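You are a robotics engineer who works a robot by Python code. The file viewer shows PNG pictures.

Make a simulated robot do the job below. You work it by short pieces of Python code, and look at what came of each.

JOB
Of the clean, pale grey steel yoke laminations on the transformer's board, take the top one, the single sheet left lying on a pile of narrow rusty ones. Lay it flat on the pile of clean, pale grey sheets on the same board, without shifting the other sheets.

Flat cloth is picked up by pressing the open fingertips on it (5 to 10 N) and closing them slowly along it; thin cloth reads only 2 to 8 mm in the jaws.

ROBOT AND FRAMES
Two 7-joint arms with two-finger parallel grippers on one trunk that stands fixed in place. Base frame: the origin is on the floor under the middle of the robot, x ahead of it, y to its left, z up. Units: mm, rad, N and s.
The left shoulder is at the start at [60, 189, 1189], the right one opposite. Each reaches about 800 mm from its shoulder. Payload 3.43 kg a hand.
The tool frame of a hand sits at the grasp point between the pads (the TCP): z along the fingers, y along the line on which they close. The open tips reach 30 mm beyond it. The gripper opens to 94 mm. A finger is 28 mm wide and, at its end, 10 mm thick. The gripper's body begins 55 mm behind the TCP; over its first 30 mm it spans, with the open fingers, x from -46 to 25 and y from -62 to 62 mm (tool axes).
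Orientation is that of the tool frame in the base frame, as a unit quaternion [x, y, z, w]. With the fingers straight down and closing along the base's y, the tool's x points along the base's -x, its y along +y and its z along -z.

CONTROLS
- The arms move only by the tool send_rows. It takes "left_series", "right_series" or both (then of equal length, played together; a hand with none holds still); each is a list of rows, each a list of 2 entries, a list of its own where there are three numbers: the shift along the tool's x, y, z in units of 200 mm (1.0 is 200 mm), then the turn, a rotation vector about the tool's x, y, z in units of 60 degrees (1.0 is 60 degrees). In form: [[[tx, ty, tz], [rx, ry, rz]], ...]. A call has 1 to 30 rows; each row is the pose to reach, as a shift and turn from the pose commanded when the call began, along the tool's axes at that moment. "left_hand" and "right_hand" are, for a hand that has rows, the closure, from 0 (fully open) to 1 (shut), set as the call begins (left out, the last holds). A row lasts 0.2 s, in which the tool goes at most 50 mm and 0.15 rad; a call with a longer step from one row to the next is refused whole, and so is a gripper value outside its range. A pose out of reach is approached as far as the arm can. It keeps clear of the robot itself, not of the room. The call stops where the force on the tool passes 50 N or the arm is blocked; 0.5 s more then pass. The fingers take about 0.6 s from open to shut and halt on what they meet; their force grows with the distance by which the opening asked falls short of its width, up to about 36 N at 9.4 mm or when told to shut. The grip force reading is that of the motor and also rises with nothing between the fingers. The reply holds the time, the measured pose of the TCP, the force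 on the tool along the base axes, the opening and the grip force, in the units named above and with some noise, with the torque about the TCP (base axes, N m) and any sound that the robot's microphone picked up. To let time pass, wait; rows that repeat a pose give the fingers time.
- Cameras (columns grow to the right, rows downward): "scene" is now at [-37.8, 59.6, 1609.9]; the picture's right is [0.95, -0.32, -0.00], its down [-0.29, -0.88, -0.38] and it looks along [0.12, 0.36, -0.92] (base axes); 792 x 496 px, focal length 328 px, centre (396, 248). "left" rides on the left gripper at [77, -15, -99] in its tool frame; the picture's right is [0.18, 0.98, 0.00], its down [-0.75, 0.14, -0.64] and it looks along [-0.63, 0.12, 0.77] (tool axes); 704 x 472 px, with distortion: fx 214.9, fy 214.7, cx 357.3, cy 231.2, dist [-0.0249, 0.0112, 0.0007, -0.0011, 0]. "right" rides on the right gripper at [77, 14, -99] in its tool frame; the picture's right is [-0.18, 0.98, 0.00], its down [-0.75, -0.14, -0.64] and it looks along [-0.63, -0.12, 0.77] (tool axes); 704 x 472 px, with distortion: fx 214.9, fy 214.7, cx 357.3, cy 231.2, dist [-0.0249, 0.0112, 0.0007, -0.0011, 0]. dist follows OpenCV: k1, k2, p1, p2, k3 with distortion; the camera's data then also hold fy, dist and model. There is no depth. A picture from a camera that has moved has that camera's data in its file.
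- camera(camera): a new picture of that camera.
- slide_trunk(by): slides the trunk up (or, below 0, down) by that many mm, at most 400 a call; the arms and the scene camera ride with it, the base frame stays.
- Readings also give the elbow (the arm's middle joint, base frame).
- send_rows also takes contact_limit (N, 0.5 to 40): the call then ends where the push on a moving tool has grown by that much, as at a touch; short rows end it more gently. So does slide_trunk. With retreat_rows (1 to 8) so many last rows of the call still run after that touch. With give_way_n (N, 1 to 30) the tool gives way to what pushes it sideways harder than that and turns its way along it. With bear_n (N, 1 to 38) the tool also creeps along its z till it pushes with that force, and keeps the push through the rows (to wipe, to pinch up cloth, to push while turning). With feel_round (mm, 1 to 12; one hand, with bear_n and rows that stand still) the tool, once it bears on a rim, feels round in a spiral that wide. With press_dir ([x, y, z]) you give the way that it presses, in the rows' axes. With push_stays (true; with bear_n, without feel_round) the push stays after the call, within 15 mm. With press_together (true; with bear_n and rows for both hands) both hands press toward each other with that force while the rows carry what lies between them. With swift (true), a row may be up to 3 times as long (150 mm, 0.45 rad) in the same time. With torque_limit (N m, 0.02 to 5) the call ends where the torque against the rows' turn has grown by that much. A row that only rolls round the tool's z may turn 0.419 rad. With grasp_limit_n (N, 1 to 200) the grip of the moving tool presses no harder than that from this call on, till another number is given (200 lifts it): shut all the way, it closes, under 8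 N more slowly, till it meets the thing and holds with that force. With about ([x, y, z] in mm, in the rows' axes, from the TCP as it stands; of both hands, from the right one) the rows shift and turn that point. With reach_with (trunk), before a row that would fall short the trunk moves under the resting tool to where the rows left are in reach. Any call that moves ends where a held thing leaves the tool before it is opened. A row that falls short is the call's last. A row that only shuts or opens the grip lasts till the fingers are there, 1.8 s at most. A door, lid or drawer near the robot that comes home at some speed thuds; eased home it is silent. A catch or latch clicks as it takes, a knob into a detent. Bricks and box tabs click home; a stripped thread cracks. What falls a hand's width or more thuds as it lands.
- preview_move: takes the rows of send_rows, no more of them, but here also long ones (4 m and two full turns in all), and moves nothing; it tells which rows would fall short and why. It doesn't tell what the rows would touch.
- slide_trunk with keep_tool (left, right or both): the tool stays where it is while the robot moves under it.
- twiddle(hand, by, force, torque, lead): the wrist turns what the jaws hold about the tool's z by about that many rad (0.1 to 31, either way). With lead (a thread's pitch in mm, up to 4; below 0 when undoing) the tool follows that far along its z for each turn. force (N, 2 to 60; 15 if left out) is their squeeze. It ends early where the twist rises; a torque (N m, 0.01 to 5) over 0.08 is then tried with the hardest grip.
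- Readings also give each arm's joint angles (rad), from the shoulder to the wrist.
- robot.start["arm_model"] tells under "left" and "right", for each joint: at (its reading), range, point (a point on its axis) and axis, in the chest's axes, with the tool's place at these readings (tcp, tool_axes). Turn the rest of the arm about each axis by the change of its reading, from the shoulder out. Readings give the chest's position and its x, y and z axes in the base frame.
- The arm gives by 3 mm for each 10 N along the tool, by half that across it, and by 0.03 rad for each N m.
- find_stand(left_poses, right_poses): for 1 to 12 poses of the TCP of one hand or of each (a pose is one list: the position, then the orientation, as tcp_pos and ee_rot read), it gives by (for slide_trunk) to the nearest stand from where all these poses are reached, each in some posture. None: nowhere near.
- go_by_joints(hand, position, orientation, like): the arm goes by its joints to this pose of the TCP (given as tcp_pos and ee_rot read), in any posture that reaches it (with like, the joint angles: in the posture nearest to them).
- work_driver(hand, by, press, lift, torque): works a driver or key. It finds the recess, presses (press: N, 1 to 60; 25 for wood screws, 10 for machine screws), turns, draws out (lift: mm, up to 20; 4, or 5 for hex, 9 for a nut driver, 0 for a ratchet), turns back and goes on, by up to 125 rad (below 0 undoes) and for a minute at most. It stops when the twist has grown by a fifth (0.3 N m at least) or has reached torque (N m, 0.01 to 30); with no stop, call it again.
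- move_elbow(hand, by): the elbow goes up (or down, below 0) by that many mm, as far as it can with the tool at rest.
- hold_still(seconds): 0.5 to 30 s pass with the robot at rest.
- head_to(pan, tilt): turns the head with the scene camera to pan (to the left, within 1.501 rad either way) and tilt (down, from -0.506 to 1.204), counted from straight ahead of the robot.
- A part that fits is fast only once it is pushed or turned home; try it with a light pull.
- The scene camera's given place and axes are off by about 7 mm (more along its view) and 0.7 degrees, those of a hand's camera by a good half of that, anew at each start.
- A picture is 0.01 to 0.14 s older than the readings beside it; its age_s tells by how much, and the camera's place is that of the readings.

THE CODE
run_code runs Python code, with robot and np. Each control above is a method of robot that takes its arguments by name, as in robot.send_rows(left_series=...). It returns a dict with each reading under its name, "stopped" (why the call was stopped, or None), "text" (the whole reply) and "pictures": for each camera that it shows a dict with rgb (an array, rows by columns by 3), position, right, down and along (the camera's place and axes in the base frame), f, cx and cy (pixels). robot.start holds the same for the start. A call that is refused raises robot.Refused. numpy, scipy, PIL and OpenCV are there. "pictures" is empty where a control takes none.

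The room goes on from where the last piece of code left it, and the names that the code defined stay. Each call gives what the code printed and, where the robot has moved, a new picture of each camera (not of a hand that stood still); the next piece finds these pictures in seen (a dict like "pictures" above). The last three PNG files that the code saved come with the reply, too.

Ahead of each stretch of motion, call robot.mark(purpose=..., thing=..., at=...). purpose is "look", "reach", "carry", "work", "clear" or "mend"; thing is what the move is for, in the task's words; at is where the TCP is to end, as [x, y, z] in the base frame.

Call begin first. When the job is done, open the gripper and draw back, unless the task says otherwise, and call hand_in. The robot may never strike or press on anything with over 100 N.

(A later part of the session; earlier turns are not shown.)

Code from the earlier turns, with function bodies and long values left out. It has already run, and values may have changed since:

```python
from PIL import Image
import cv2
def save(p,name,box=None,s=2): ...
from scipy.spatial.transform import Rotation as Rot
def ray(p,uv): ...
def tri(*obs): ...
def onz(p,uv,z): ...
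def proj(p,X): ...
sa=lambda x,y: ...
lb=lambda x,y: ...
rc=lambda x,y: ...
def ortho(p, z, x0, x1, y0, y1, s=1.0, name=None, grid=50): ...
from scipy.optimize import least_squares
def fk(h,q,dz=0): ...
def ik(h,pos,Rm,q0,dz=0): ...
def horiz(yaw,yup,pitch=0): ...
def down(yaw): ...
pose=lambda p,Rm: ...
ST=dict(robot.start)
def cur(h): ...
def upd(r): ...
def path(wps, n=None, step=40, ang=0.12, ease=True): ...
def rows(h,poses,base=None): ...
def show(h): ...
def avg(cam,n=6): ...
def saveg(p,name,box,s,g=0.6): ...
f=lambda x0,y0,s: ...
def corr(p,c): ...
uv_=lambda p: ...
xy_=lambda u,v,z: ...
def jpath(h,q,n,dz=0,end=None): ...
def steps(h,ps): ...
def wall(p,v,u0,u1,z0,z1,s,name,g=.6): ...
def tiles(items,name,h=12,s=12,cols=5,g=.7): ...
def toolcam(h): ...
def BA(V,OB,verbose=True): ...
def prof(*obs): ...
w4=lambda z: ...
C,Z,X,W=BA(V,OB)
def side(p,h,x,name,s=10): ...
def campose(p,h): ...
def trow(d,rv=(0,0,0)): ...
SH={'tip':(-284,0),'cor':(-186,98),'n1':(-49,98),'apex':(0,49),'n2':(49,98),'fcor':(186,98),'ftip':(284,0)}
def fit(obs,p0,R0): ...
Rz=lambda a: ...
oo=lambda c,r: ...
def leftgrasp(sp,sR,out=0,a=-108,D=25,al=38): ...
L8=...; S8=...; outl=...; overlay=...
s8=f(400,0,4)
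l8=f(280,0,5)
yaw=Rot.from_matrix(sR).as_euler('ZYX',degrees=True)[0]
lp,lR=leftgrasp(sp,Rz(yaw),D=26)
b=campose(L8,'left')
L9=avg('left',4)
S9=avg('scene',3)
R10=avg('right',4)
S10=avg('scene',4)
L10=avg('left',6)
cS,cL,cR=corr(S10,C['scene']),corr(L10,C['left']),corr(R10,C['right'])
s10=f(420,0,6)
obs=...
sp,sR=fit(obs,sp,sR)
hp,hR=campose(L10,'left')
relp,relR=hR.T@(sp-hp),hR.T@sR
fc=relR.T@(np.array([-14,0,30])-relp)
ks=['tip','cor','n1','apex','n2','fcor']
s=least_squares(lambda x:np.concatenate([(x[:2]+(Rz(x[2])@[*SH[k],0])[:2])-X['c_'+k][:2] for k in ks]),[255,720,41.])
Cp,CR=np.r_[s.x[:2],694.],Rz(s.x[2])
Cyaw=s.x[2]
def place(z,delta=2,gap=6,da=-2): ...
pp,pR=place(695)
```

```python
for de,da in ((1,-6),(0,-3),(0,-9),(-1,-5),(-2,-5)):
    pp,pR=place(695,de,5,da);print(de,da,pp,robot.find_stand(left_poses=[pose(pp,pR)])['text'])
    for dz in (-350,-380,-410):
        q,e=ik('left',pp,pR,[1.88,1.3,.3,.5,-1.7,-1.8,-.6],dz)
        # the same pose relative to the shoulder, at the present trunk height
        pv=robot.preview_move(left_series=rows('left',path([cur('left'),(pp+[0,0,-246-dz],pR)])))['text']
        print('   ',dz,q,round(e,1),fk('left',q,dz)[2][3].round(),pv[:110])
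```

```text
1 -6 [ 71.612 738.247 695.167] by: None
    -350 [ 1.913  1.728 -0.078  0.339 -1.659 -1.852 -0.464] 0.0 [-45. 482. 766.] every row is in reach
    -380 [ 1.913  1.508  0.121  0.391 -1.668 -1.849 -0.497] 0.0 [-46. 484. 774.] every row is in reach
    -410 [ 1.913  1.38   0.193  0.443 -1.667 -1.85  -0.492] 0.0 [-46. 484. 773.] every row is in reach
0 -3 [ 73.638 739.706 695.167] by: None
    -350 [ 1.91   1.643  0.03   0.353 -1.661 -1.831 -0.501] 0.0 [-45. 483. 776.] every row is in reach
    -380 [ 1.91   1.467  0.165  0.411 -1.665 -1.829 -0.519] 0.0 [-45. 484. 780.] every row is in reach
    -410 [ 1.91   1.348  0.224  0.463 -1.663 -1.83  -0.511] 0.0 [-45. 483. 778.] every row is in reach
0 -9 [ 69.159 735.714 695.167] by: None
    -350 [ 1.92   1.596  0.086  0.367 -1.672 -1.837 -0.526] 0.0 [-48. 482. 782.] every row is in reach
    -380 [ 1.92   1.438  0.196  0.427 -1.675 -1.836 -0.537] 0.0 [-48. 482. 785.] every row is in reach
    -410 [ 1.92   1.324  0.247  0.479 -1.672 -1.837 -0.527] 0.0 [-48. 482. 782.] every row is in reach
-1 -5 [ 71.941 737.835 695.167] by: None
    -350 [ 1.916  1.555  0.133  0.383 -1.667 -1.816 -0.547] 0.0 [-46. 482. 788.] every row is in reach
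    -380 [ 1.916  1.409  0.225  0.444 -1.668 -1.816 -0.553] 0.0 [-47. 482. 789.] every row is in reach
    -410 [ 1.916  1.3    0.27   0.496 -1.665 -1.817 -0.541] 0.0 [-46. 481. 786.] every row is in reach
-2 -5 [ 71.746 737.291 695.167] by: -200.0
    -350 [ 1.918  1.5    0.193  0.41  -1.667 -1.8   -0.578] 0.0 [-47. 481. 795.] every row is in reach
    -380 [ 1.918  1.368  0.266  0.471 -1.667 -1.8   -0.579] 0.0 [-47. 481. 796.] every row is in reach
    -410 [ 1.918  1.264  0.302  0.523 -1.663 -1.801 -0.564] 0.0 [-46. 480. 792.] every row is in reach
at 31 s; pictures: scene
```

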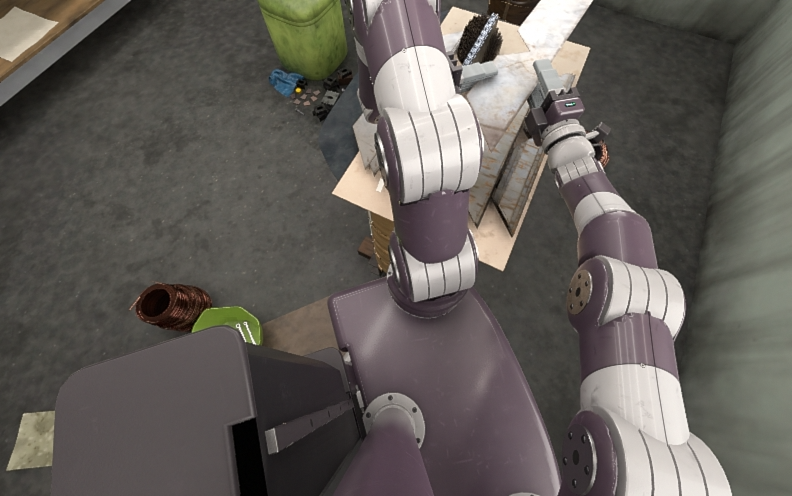

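```python
pp,pR=place(895,0,5,-5)
p0,R0=cur('right')
rl=rows('left',path([(hp,hR),(pp,pR)],n=15),base=(hp,hR));rr=rows('right',path([(p0,R0),(np.array([450,220,900.]),horiz(84,-1))],n=15))
pv=robot.preview_move(left_series=rl,right_series=rr)['text'];print(pv)
if pv.strip()=='every row is in reach':
    robot.mark(purpose='carry',thing='single pale grey lamination',at=place(695,0,5,-5)[0].round().tolist())
    r=upd(robot.send_rows(left_series=rl,right_series=rr));show('left');show('right')
    if not r['stopped'] and np.linalg.norm(cur('left')[0]-pp)<6 and ST['left_width']>4:
        r=upd(robot.slide_trunk(by=-134));show('left');show('right')
        robot.mark(purpose='look',thing='pile of clean, pale grey sheets',at=[float(x) for x in ST['left_tcp_pos']])
        r=upd(robot.head_to(pan=1.15,tilt=0.85))
```

```text
every row is in reach
left pos [ 71.1 737.1 894.6] z [0.997 0.069 0.039] y [-0.037 -0.039  0.999] F [0.4, 0.0, 0.0] T [-0.11, 0.36, 0.03] w 4.9 ff 35.8 q [1.922, 1.269, 0.056, 0.771, -1.681, -1.831, -0.572] stopped None chest [-0.2, 2.5, 941.9]
right pos [449.  218.8 897.3] z [0.103 0.995 0.003] y [ 0.007  0.002 -1.   ] F [0.4, -0.4, 0.3] T [0.0, -0.02, 0.03] w 37.8 ff 0.0 q [-0.501, 0.414, 0.92, 1.15, -1.068, -1.222, -1.012] stopped None chest [-0.2, 2.5, 941.9]
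left pos [ 72.  735.6 762.1] z [0.997 0.069 0.039] y [-0.037 -0.039  0.999] F [0.6, 0.1, 0.5] T [-0.11, 0.33, -0.01] w 4.9 ff 35.9 q [1.92, 1.271, 0.04, 0.787, -1.682, -1.831, -0.576] stopped None chest [1.6, 1.5, 808.7]
right pos [449.2 219.9 765. ] z [0.102 0.995 0.   ] y [ 0.006 -0.    -1.   ] F [0.2, 0.8, -0.1] T [0.01, 0.01, -0.02] w 37.8 ff 0.1 q [-0.501, 0.398, 0.948, 1.124, -1.072, -1.213, -0.998] stopped None chest [1.6, 1.5, 808.7]
at 38 s; pictures: scene, right, left
```

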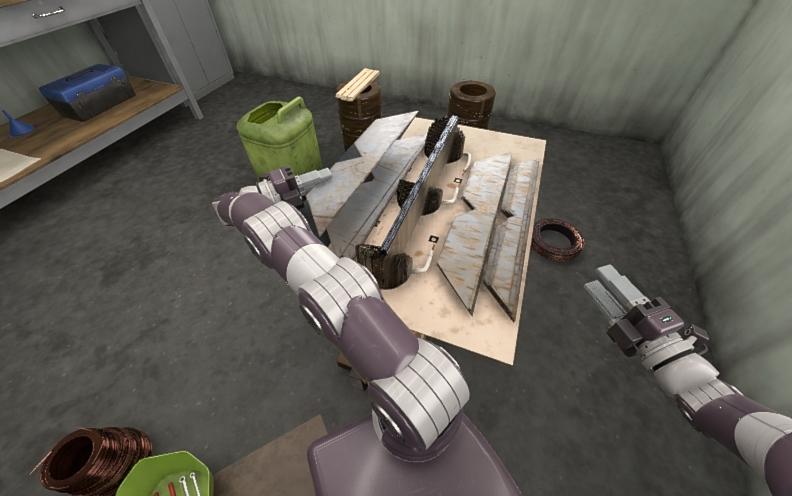

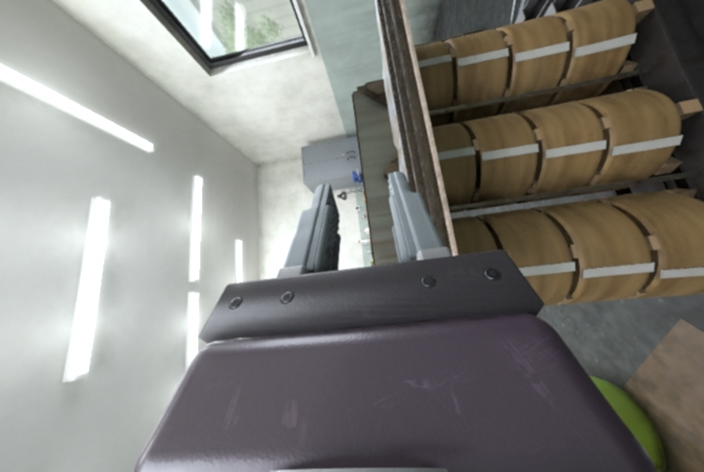

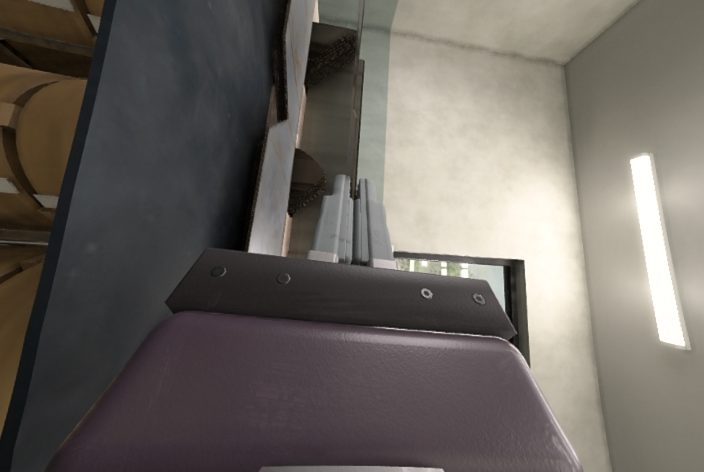

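```python
S11=avg('scene',6);L11=avg('left',8);R11=avg('right',3)
hp,hR=campose(L11,'left');sp,sR=hp+hR@relp,hR@relR
overlay(L11,'left',[(outl(sp,sR),(255,0,0)),(outl(Cp,CR),(0,255,0))],'a.png',(200,0,400,270),6,.6)
overlay(S11,'scene',[(outl(sp,sR),(255,0,0)),(outl(Cp,CR),(0,255,0))],'b.png',(200,90,480,310),5,.7)
cL=corr(L11,C['left'])
im=ortho(W['S'],678,-150,600,400,1150,1.6)
for z,col in ((660,(255,0,0)),(678,(255,255,0)),(690,(0,255,255))):
    for uv in ((111,0),(98,80),(78,165),(57,250),(35,350),(15,460)):
        q=onz(cL,uv,z);cv2.circle(im,(int((1150-q[1])*1.6),int((600-q[0])*1.6)),3,col,1)
        if z==678: print(uv_(q))
Image.fromarray(im).save('c.png')
```

```text
[621.3 531.7 678. ]
[595.3 530.1 678. ]
[568.6 529.1 678. ]
[544.5 528.1 678. ]
[518.9 525.9 678. ]
[492.7 521.7 678. ]
at 38 s; pictures: a.png, b.png, c.png
```

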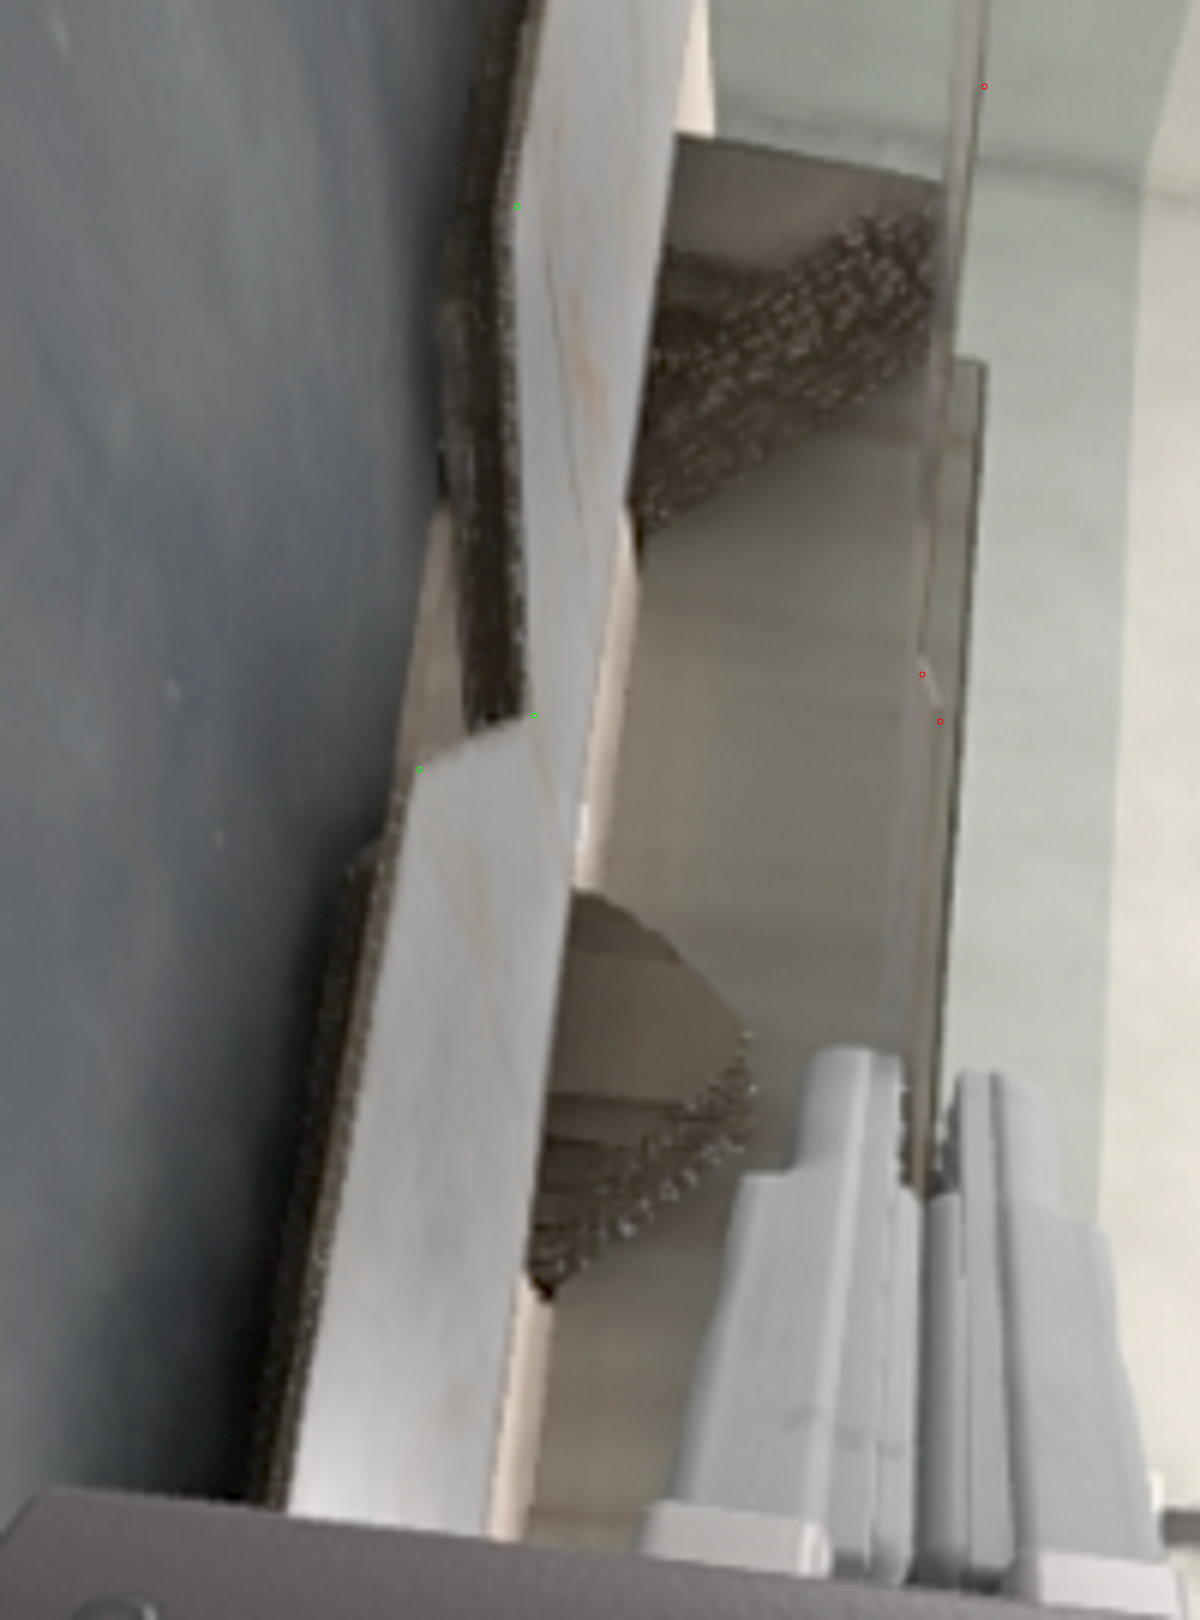

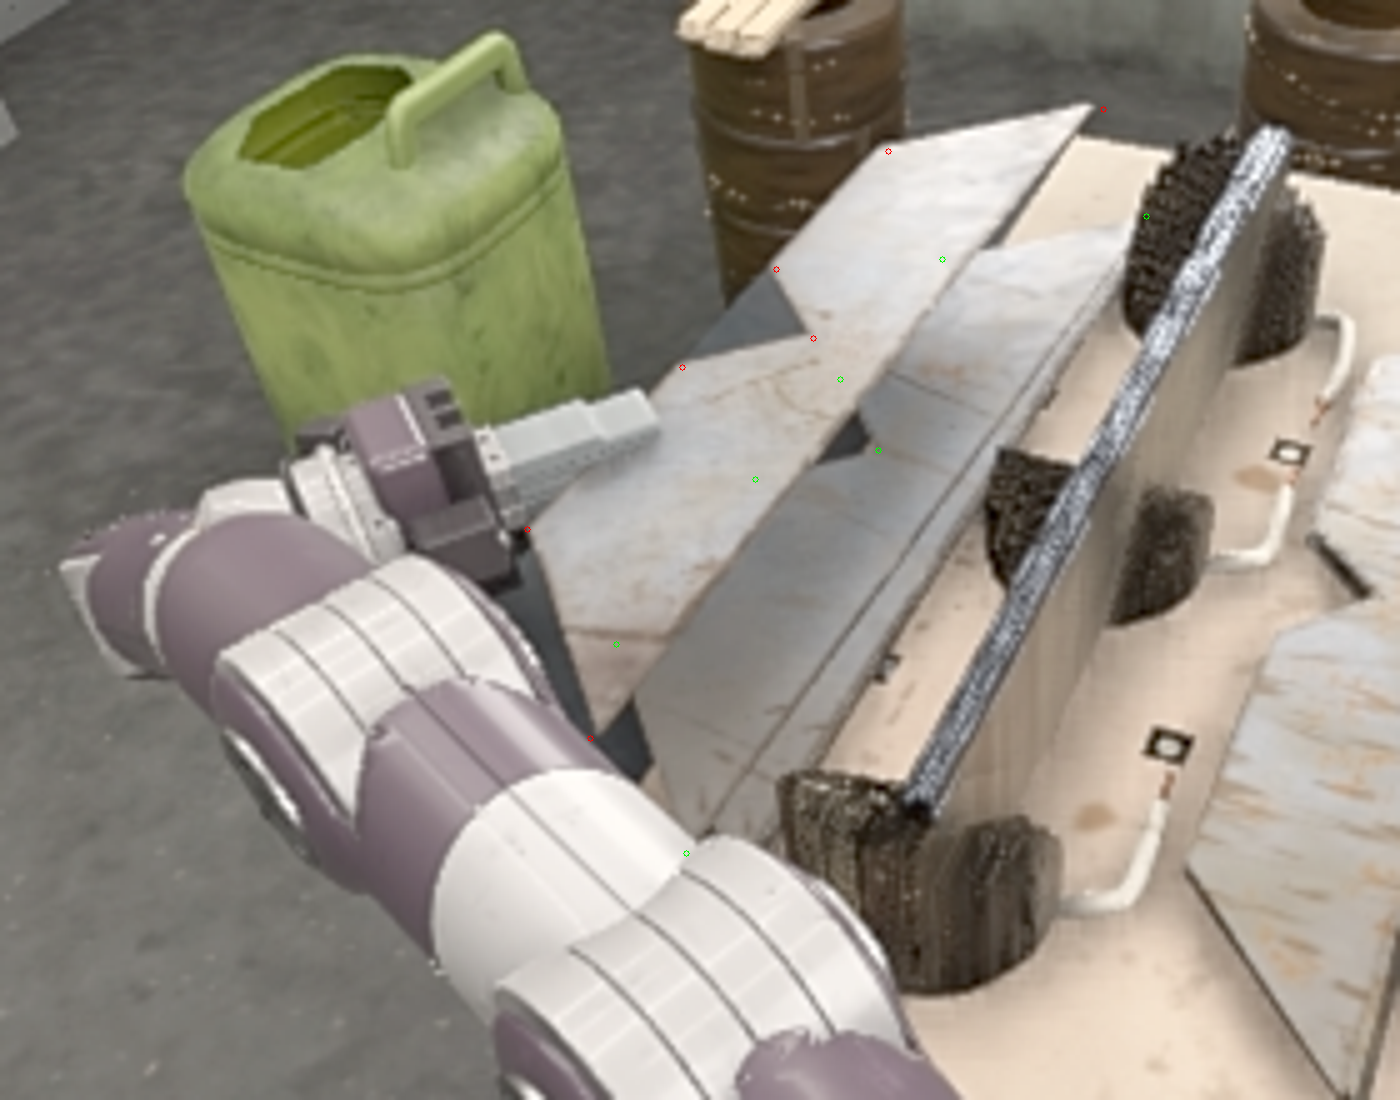

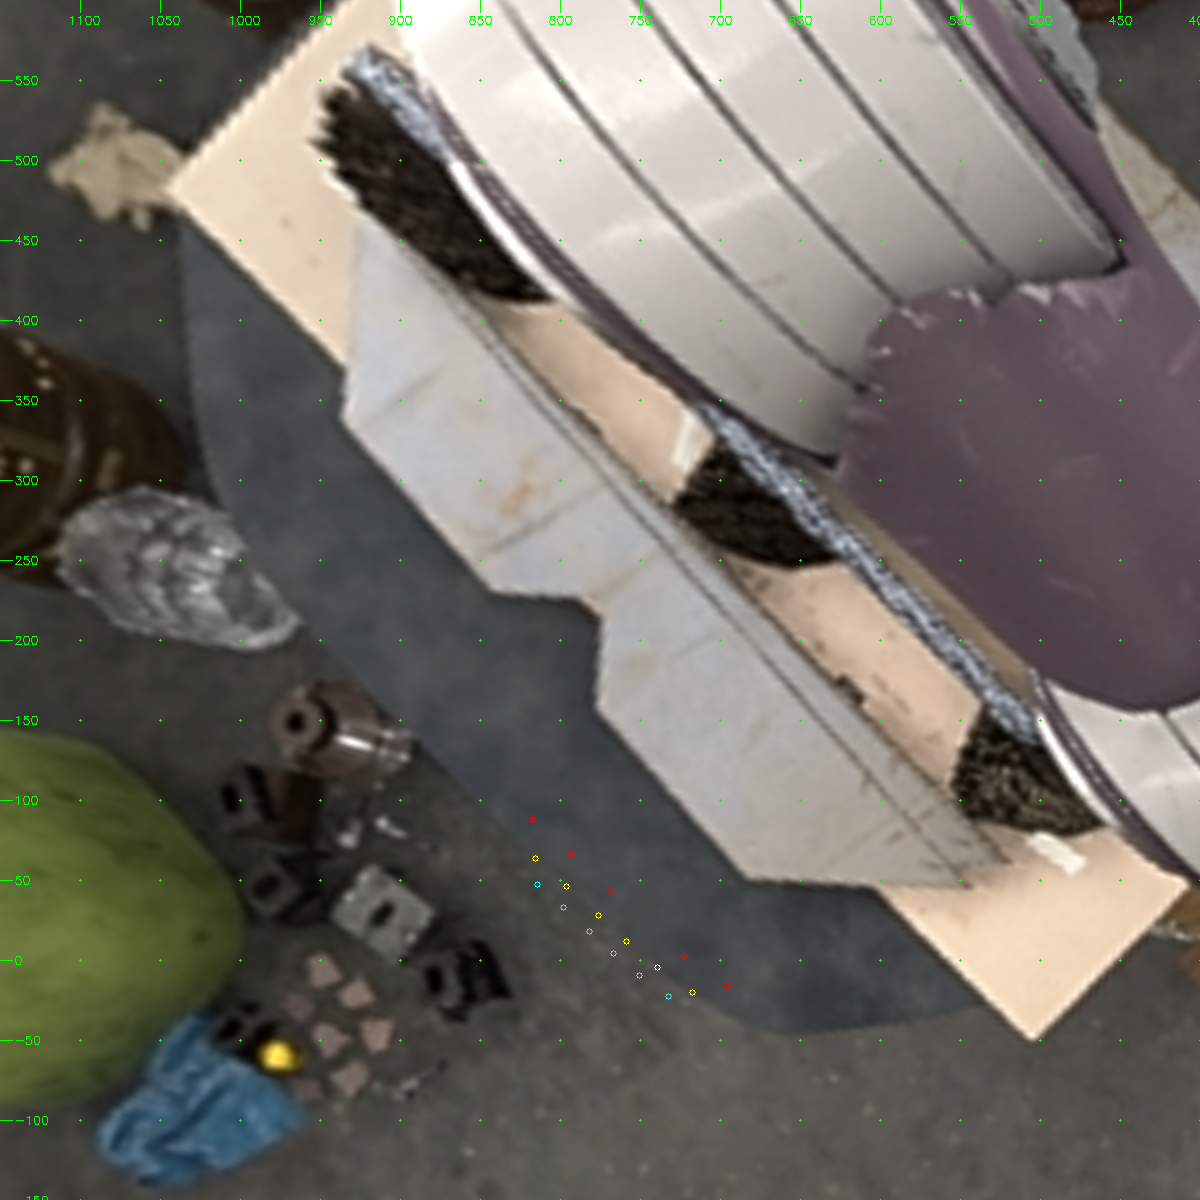

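```python
Cp[2]=693.5
def tiltpose(rho,b0,h,da=-4):
    R_=CR@Rot.from_euler('x',rho,degrees=True).as_matrix();p=Cp+CR@[da,b0,h];Rl=R_@relR.T;return p-Rl@relp,Rl
inC=lambda x:(CR.T@(np.array(x)-Cp)).round(1)
print('now',inC(sp),Rot.from_matrix(CR.T@sR).as_euler('ZYX',degrees=True))
n=12;w=np.ones(n);w[0]=w[-1]=.35;w[1]=w[-2]=.75;t=np.cumsum(w)/w.sum();c0=inC(sp)
ps=[tiltpose(31.7*s,c0[1]+(16-c0[1])*s,c0[2]+(3-c0[2])*s) for s in t]
body=np.array([[x,-62,z] for x in (-46,25) for z in (-55,-85)])
print('body lowest',[round((p+body@R_.T)[:,2].min(),1) for p,R_ in ps])
p,R_=ps[-1];print('open lower finger',inC(p+R_@[-14,-47.5,30]),inC(p+R_@[-14,-57.5,30]),inC(p+R_@[-14,-61.5,4]))
rl=rows('left',ps,base=(hp,hR));pv=robot.preview_move(left_series=rl)['text'];print(pv)
if pv.strip()=='every row is in reach':
    robot.mark(purpose='carry',thing='single pale grey lamination',at=p.round().tolist())
    r=upd(robot.send_rows(left_series=rl,contact_limit=6));show('left')
    S12=avg('scene',5);L12=avg('left',8);hp,hR=campose(L12,'left');sp,sR=hp+hR@relp,hR@relR
    print('now',inC(sp),Rot.from_matrix(CR.T@sR).as_euler('ZYX',degrees=True))
    overlay(L12,'left',[(outl(sp,sR),(255,0,0)),(outl(Cp,CR),(0,255,0))],'a.png',(200,0,400,270),5,.6)
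    overlay(S12,'scene',[(outl(sp,sR),(255,0,0)),(outl(Cp,CR),(0,255,0))],'b.png',(200,90,480,310),5,.7)
```

```text
now [-6.5 30.4 67.5] [ 0.049 -0.02  -0.159]
body lowest [np.float64(694.5), np.float64(694.6), np.float64(694.0), np.float64(693.5), np.float64(693.1), np.float64(692.9), np.float64(692.8), np.float64(692.7), np.float64(692.8), np.float64(692.9), np.float64(692.9), np.float64(693.0)]
open lower finger [-108.8  102.     1.2] [-108.3  107.4   -7.3] [-128.6  123.5   -3. ]
every row is in reach
left pos [ 92.3 715.3 751.1] z [ 0.948  0.126 -0.291] y [ 0.317 -0.435  0.843] F [-0.6, -0.2, 0.1] T [-0.02, 0.29, 0.0] w 4.9 ff 35.4 q [1.883, 0.923, 0.206, 1.063, -1.913, -1.543, -1.134] stopped None chest [1.7, 1.4, 808.8]
now [-2.9 17.   4.3] [ 0.077 -0.193 31.753]
at 41 s; pictures: scene, left, a.png, b.png
```

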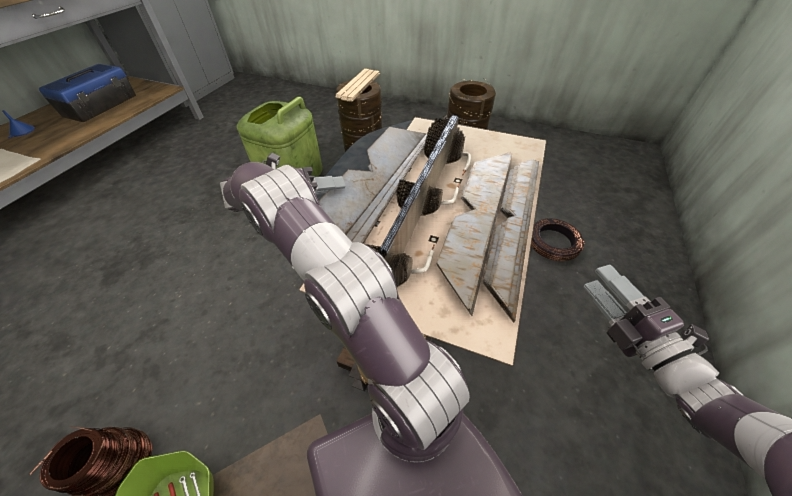

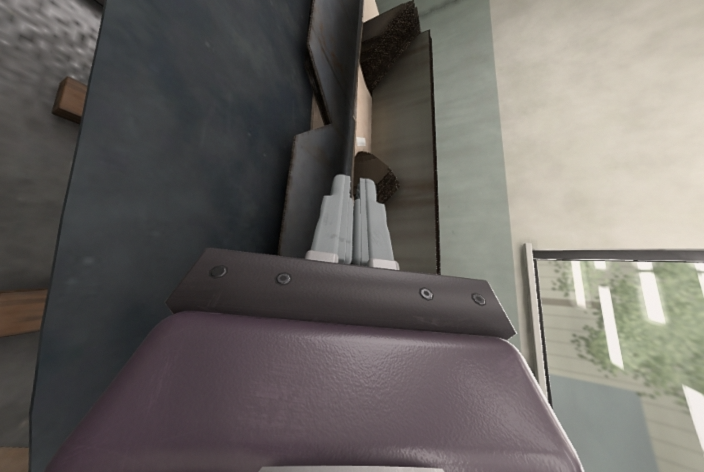

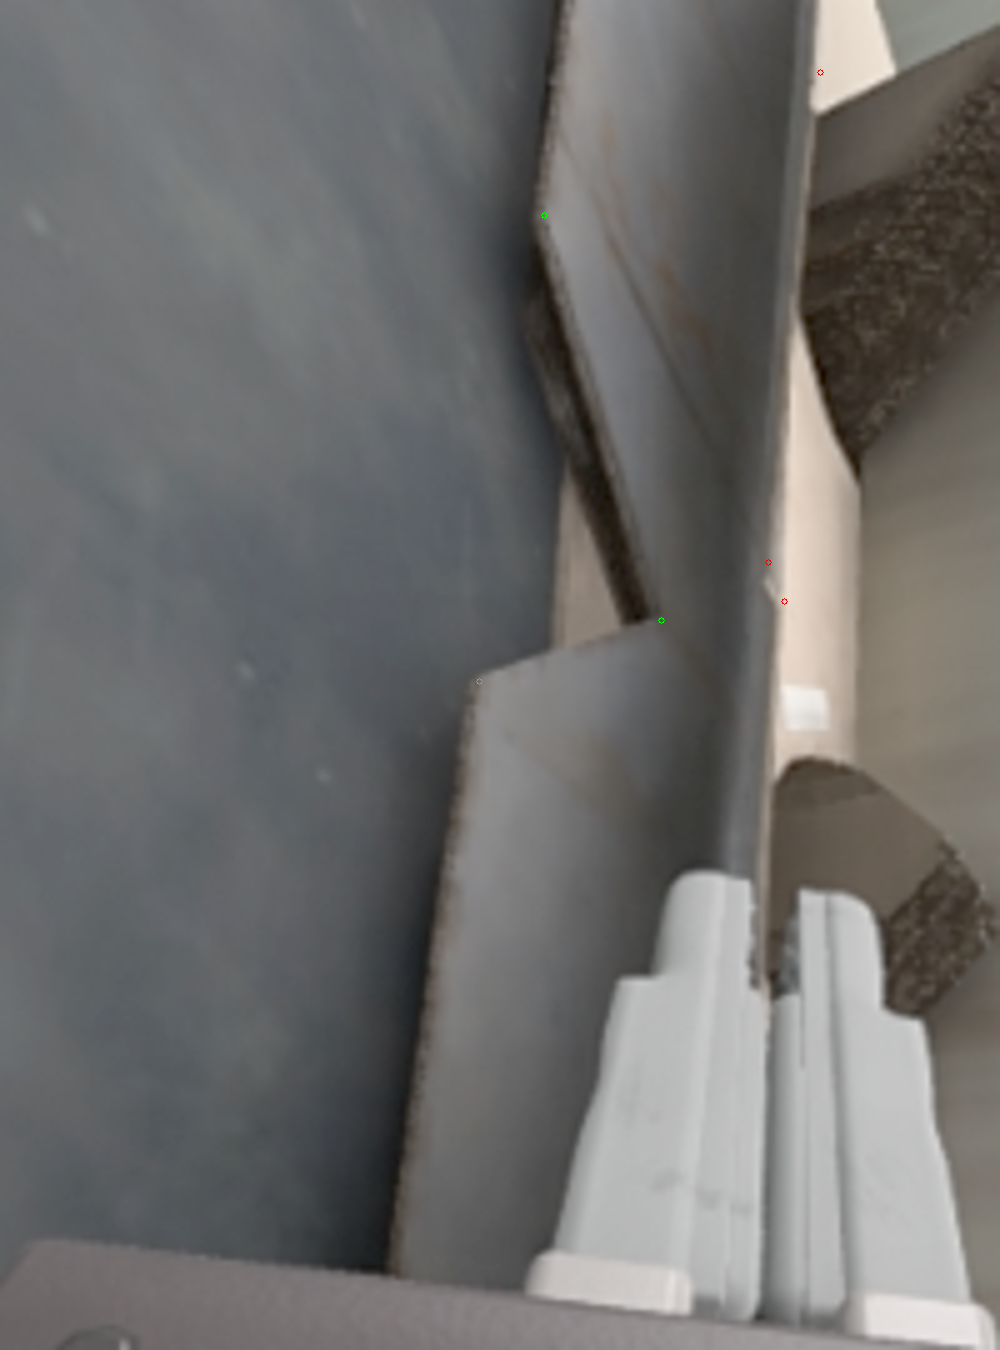

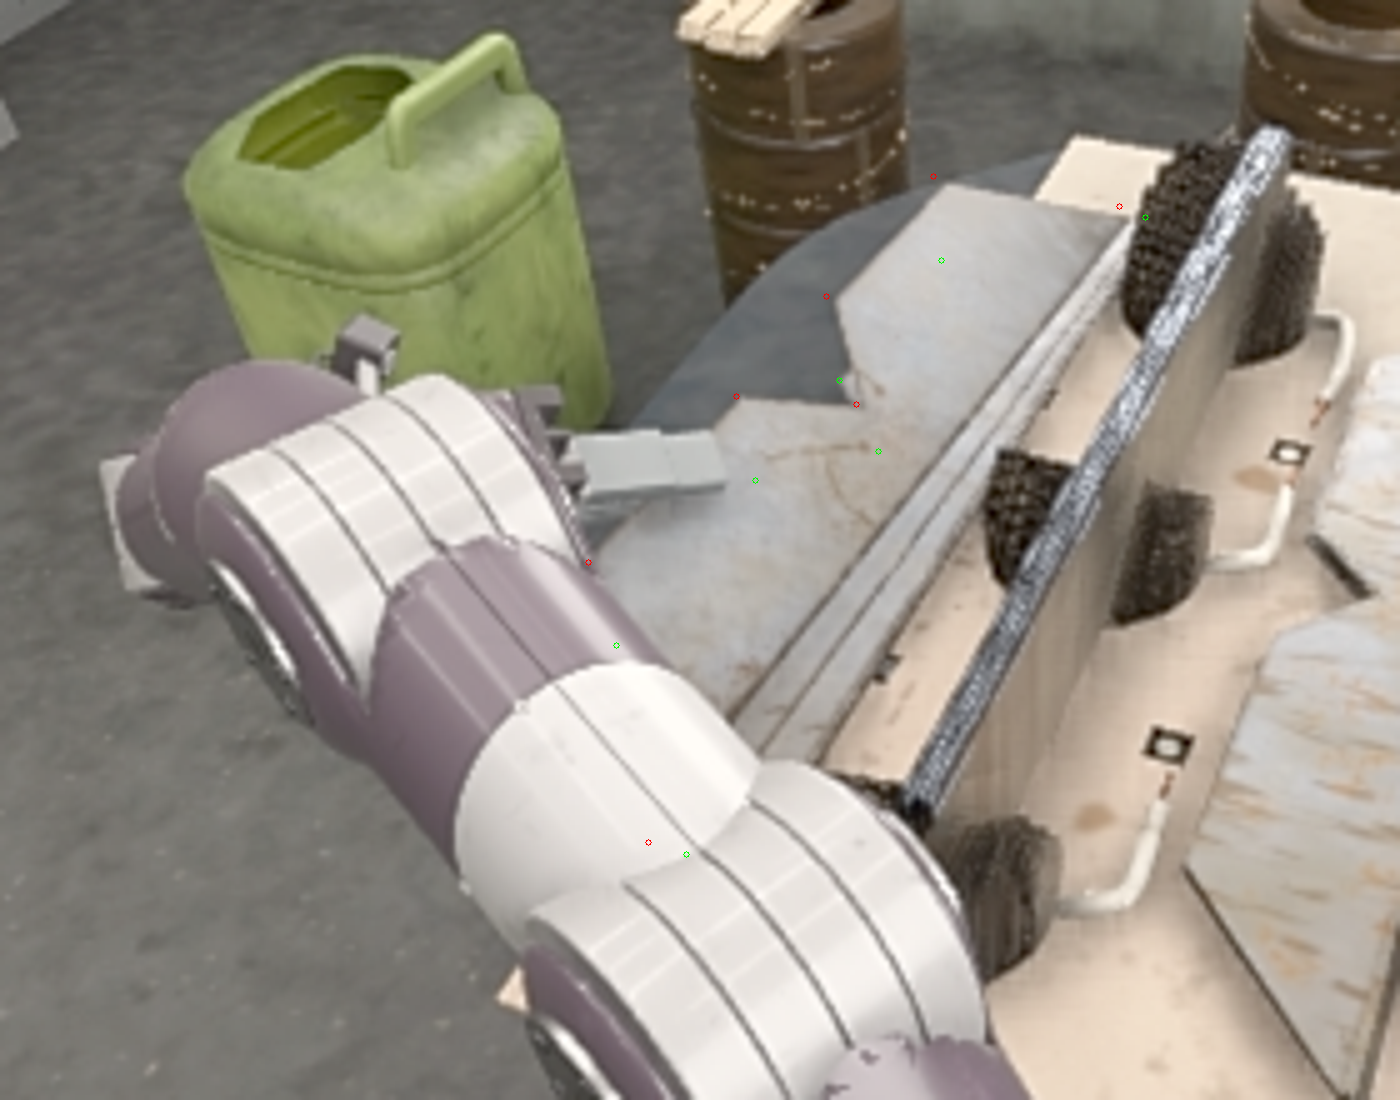

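```python
def orthoC(p,cam,name,z=0,a0=-300,a1=320,b0=-60,b1=200,s=2.2,g=.8):
    c=corr(p,C[cam]);A,B=np.meshgrid(np.arange(a0,a1,1/s),np.arange(b1,b0,-1/s))
    uv=proj(c,Cp+np.stack([A,B,np.full_like(A,z)],-1)@CR.T).astype(np.float32)
    im=cv2.remap((255*(p['rgb']/255.)**g).astype(np.uint8),uv[...,0],uv[...,1],cv2.INTER_CUBIC)
    for b in range(b0,b1,20):
        rr_=int((b1-b)*s);cv2.putText(im,str(b),(2,rr_+4),0,0.4,(0,255,0),1)
        for a in range(a0+20,a1,20): im[min(rr_,im.shape[0]-1),int((a-a0)*s)]=(0,255,0)
    for a in range(a0+20,a1,40): cv2.putText(im,str(a),(int((a-a0)*s)-12,12),0,0.4,(0,255,0),1)
    for a,b in SH.values(): cv2.circle(im,(int((a-a0)*s),int((b1-b)*s)),3,(255,0,0),1)
    if name: Image.fromarray(im).save(name)
    return im
def wmove(h,base,ds): return rows(h,[(base[0]+CR@np.array(d,float),base[1]) for d in ds],base=base)
r=upd(robot.send_rows(left_series=wmove('left',(hp,hR),[[0,0,-2],[0,0,-4]]),contact_limit=4));show('left')
r=upd(robot.send_rows(left_series=[trow([0,0,0])],left_hand=0.48));show('left')
S13=avg('scene',5);L13=avg('left',8);hp,hR=campose(L13,'left')
print('lower pad corner',inC(hp+hR@[-14,-ST['left_width']/2-.5,30]),'when open',inC(hp+hR@[-14,-47.5,30]))
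overlay(L13,'left',[(outl(Cp,CR),(0,255,0))],'a.png',(220,0,420,270),5,.6)
Image.fromarray(np.vstack([orthoC(S12,'scene',None),orthoC(S13,'scene',None)])).save('b.png')
```

```text
left pos [ 93.3 714.9 745.6] z [ 0.95   0.126 -0.285] y [ 0.312 -0.434  0.845] F [-0.1, -0.2, 0.4] T [-0.02, 0.15, 0.01] w 4.6 ff 35.6 q [1.885, 0.93, 0.211, 1.061, -1.908, -1.543, -1.147] stopped None chest [1.7, 1.4, 808.8]
left pos [ 93.  715.2 745.9] z [ 0.953  0.123 -0.278] y [ 0.304 -0.436  0.847] F [0.3, 0.9, -1.1] T [0.01, -0.01, 0.01] w 48.8 ff 0.6 q [1.885, 0.937, 0.208, 1.054, -1.906, -1.55, -1.143] stopped None chest [1.6, 1.3, 808.8]
lower pad corner [-109.6   90.    18.4] when open [-108.2  101.9   -0.8]
at 43 s; pictures: scene, left, a.png, b.png
```

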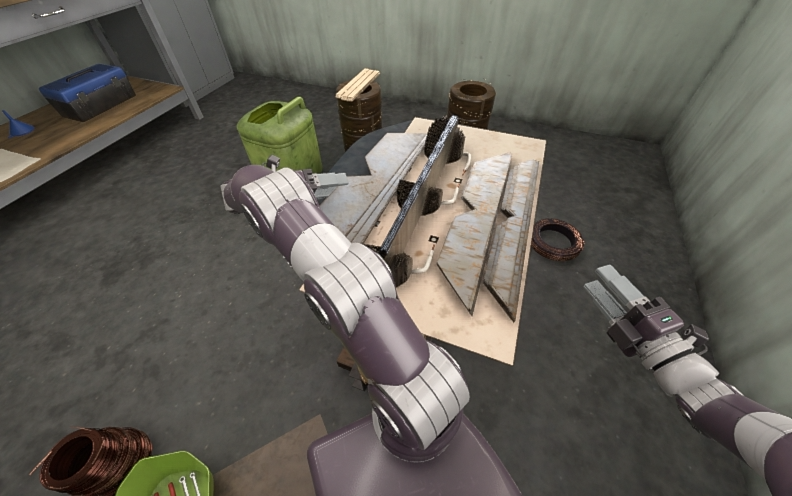

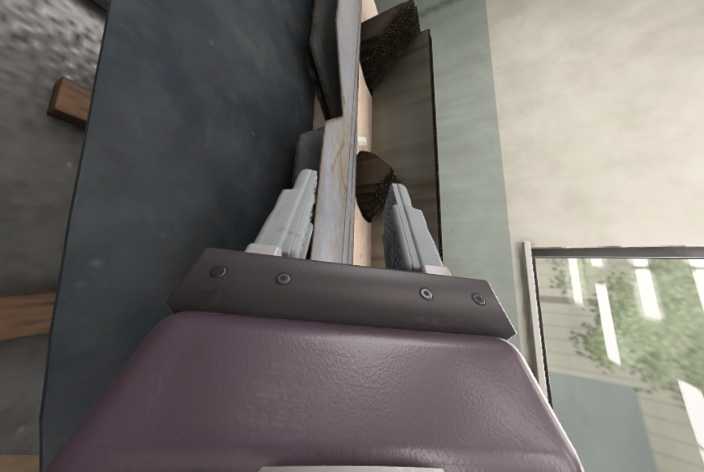

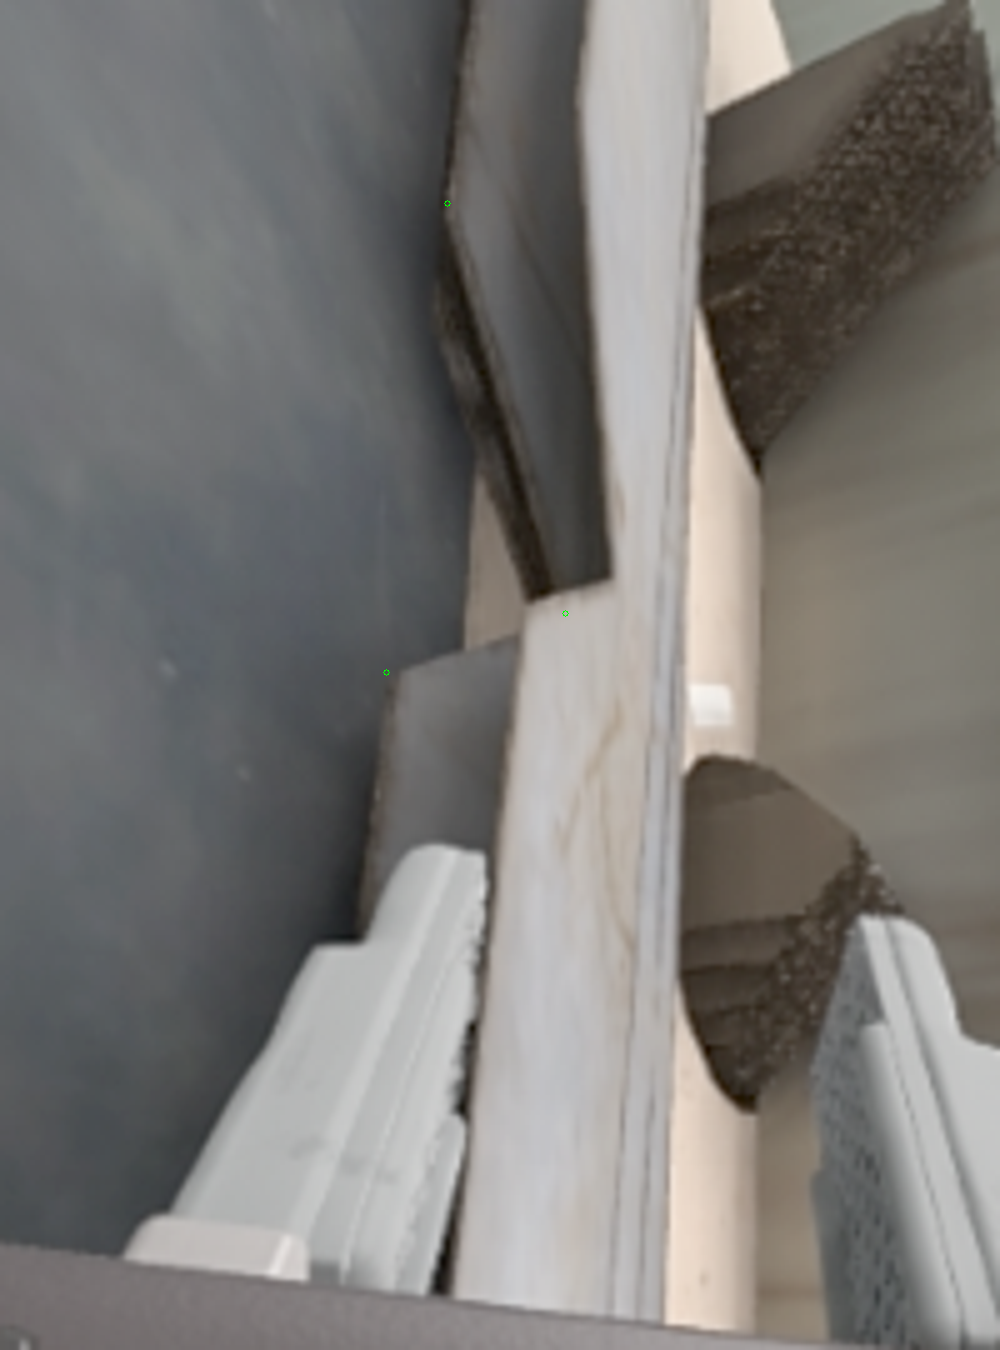

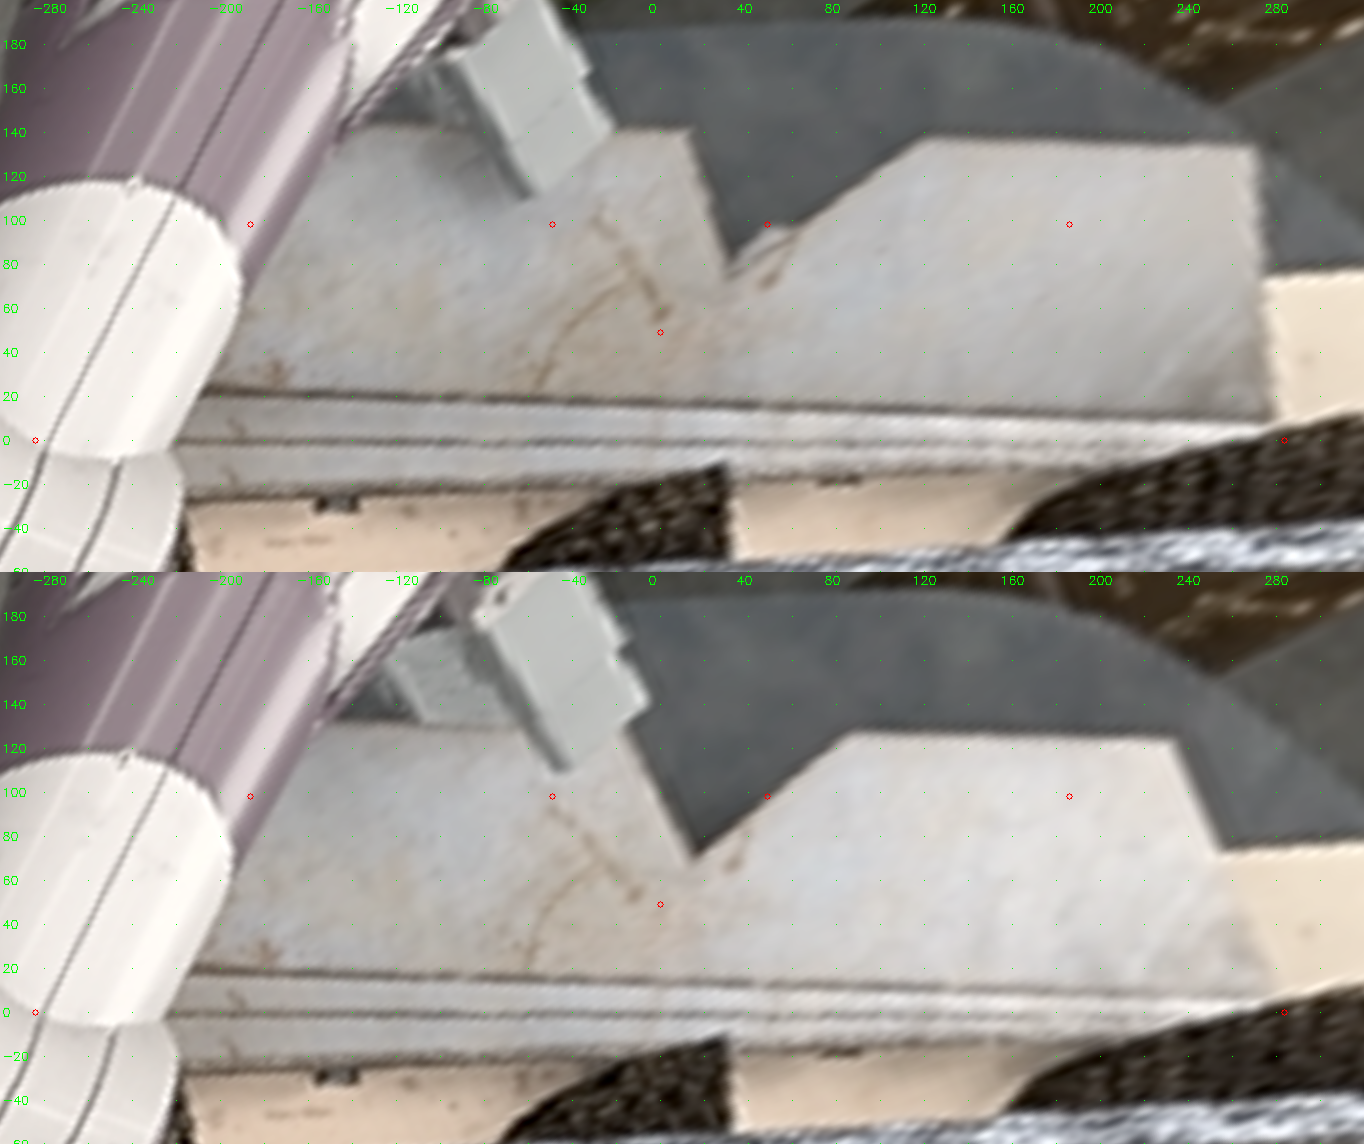

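```python
robot.mark(purpose='clear',thing='single pale grey lamination',at=(hp+CR@[25,30,-3]).round().tolist())
ds=[[0,0.5,-1],[0,1.5,-2.5],[0,2,-3],[4,9,-3],[13,20,-3],[25,30,-3]]
rl=wmove('left',(hp,hR),ds);print(robot.preview_move(left_series=rl+wmove('left',(hp,hR),[[42,28,6],[44,-4,6]]))['text'])
r=upd(robot.send_rows(left_series=rl,left_hand=0,contact_limit=5));show('left')
S14=avg('scene',6);L14=avg('left',8);hp,hR=campose(L14,'left')
print('lower pad corner',inC(hp+hR@[-14,-47.5,30]))
overlay(L14,'left',[(outl(Cp,CR),(0,255,0))],'a.png',(220,0,420,270),5,.6)
Image.fromarray(np.vstack([orthoC(S14,'scene',None),orthoC(L14,'left',None)])).save('b.png')
```

```text
every row is in reach
left pos [ 92.4 754.1 744.4] z [ 0.952  0.123 -0.28 ] y [ 0.306 -0.435  0.847] F [-0.1, 0.1, -0.1] T [0.02, 0.02, 0.02] w 93.9 ff 0.0 q [1.866, 1.148, 0.086, 0.801, -1.897, -1.588, -0.981] stopped None chest [1.6, 1.3, 808.8]
lower pad corner [-83.  131.3  -5.1]
at 46 s; pictures: scene, left, a.png, b.png
```

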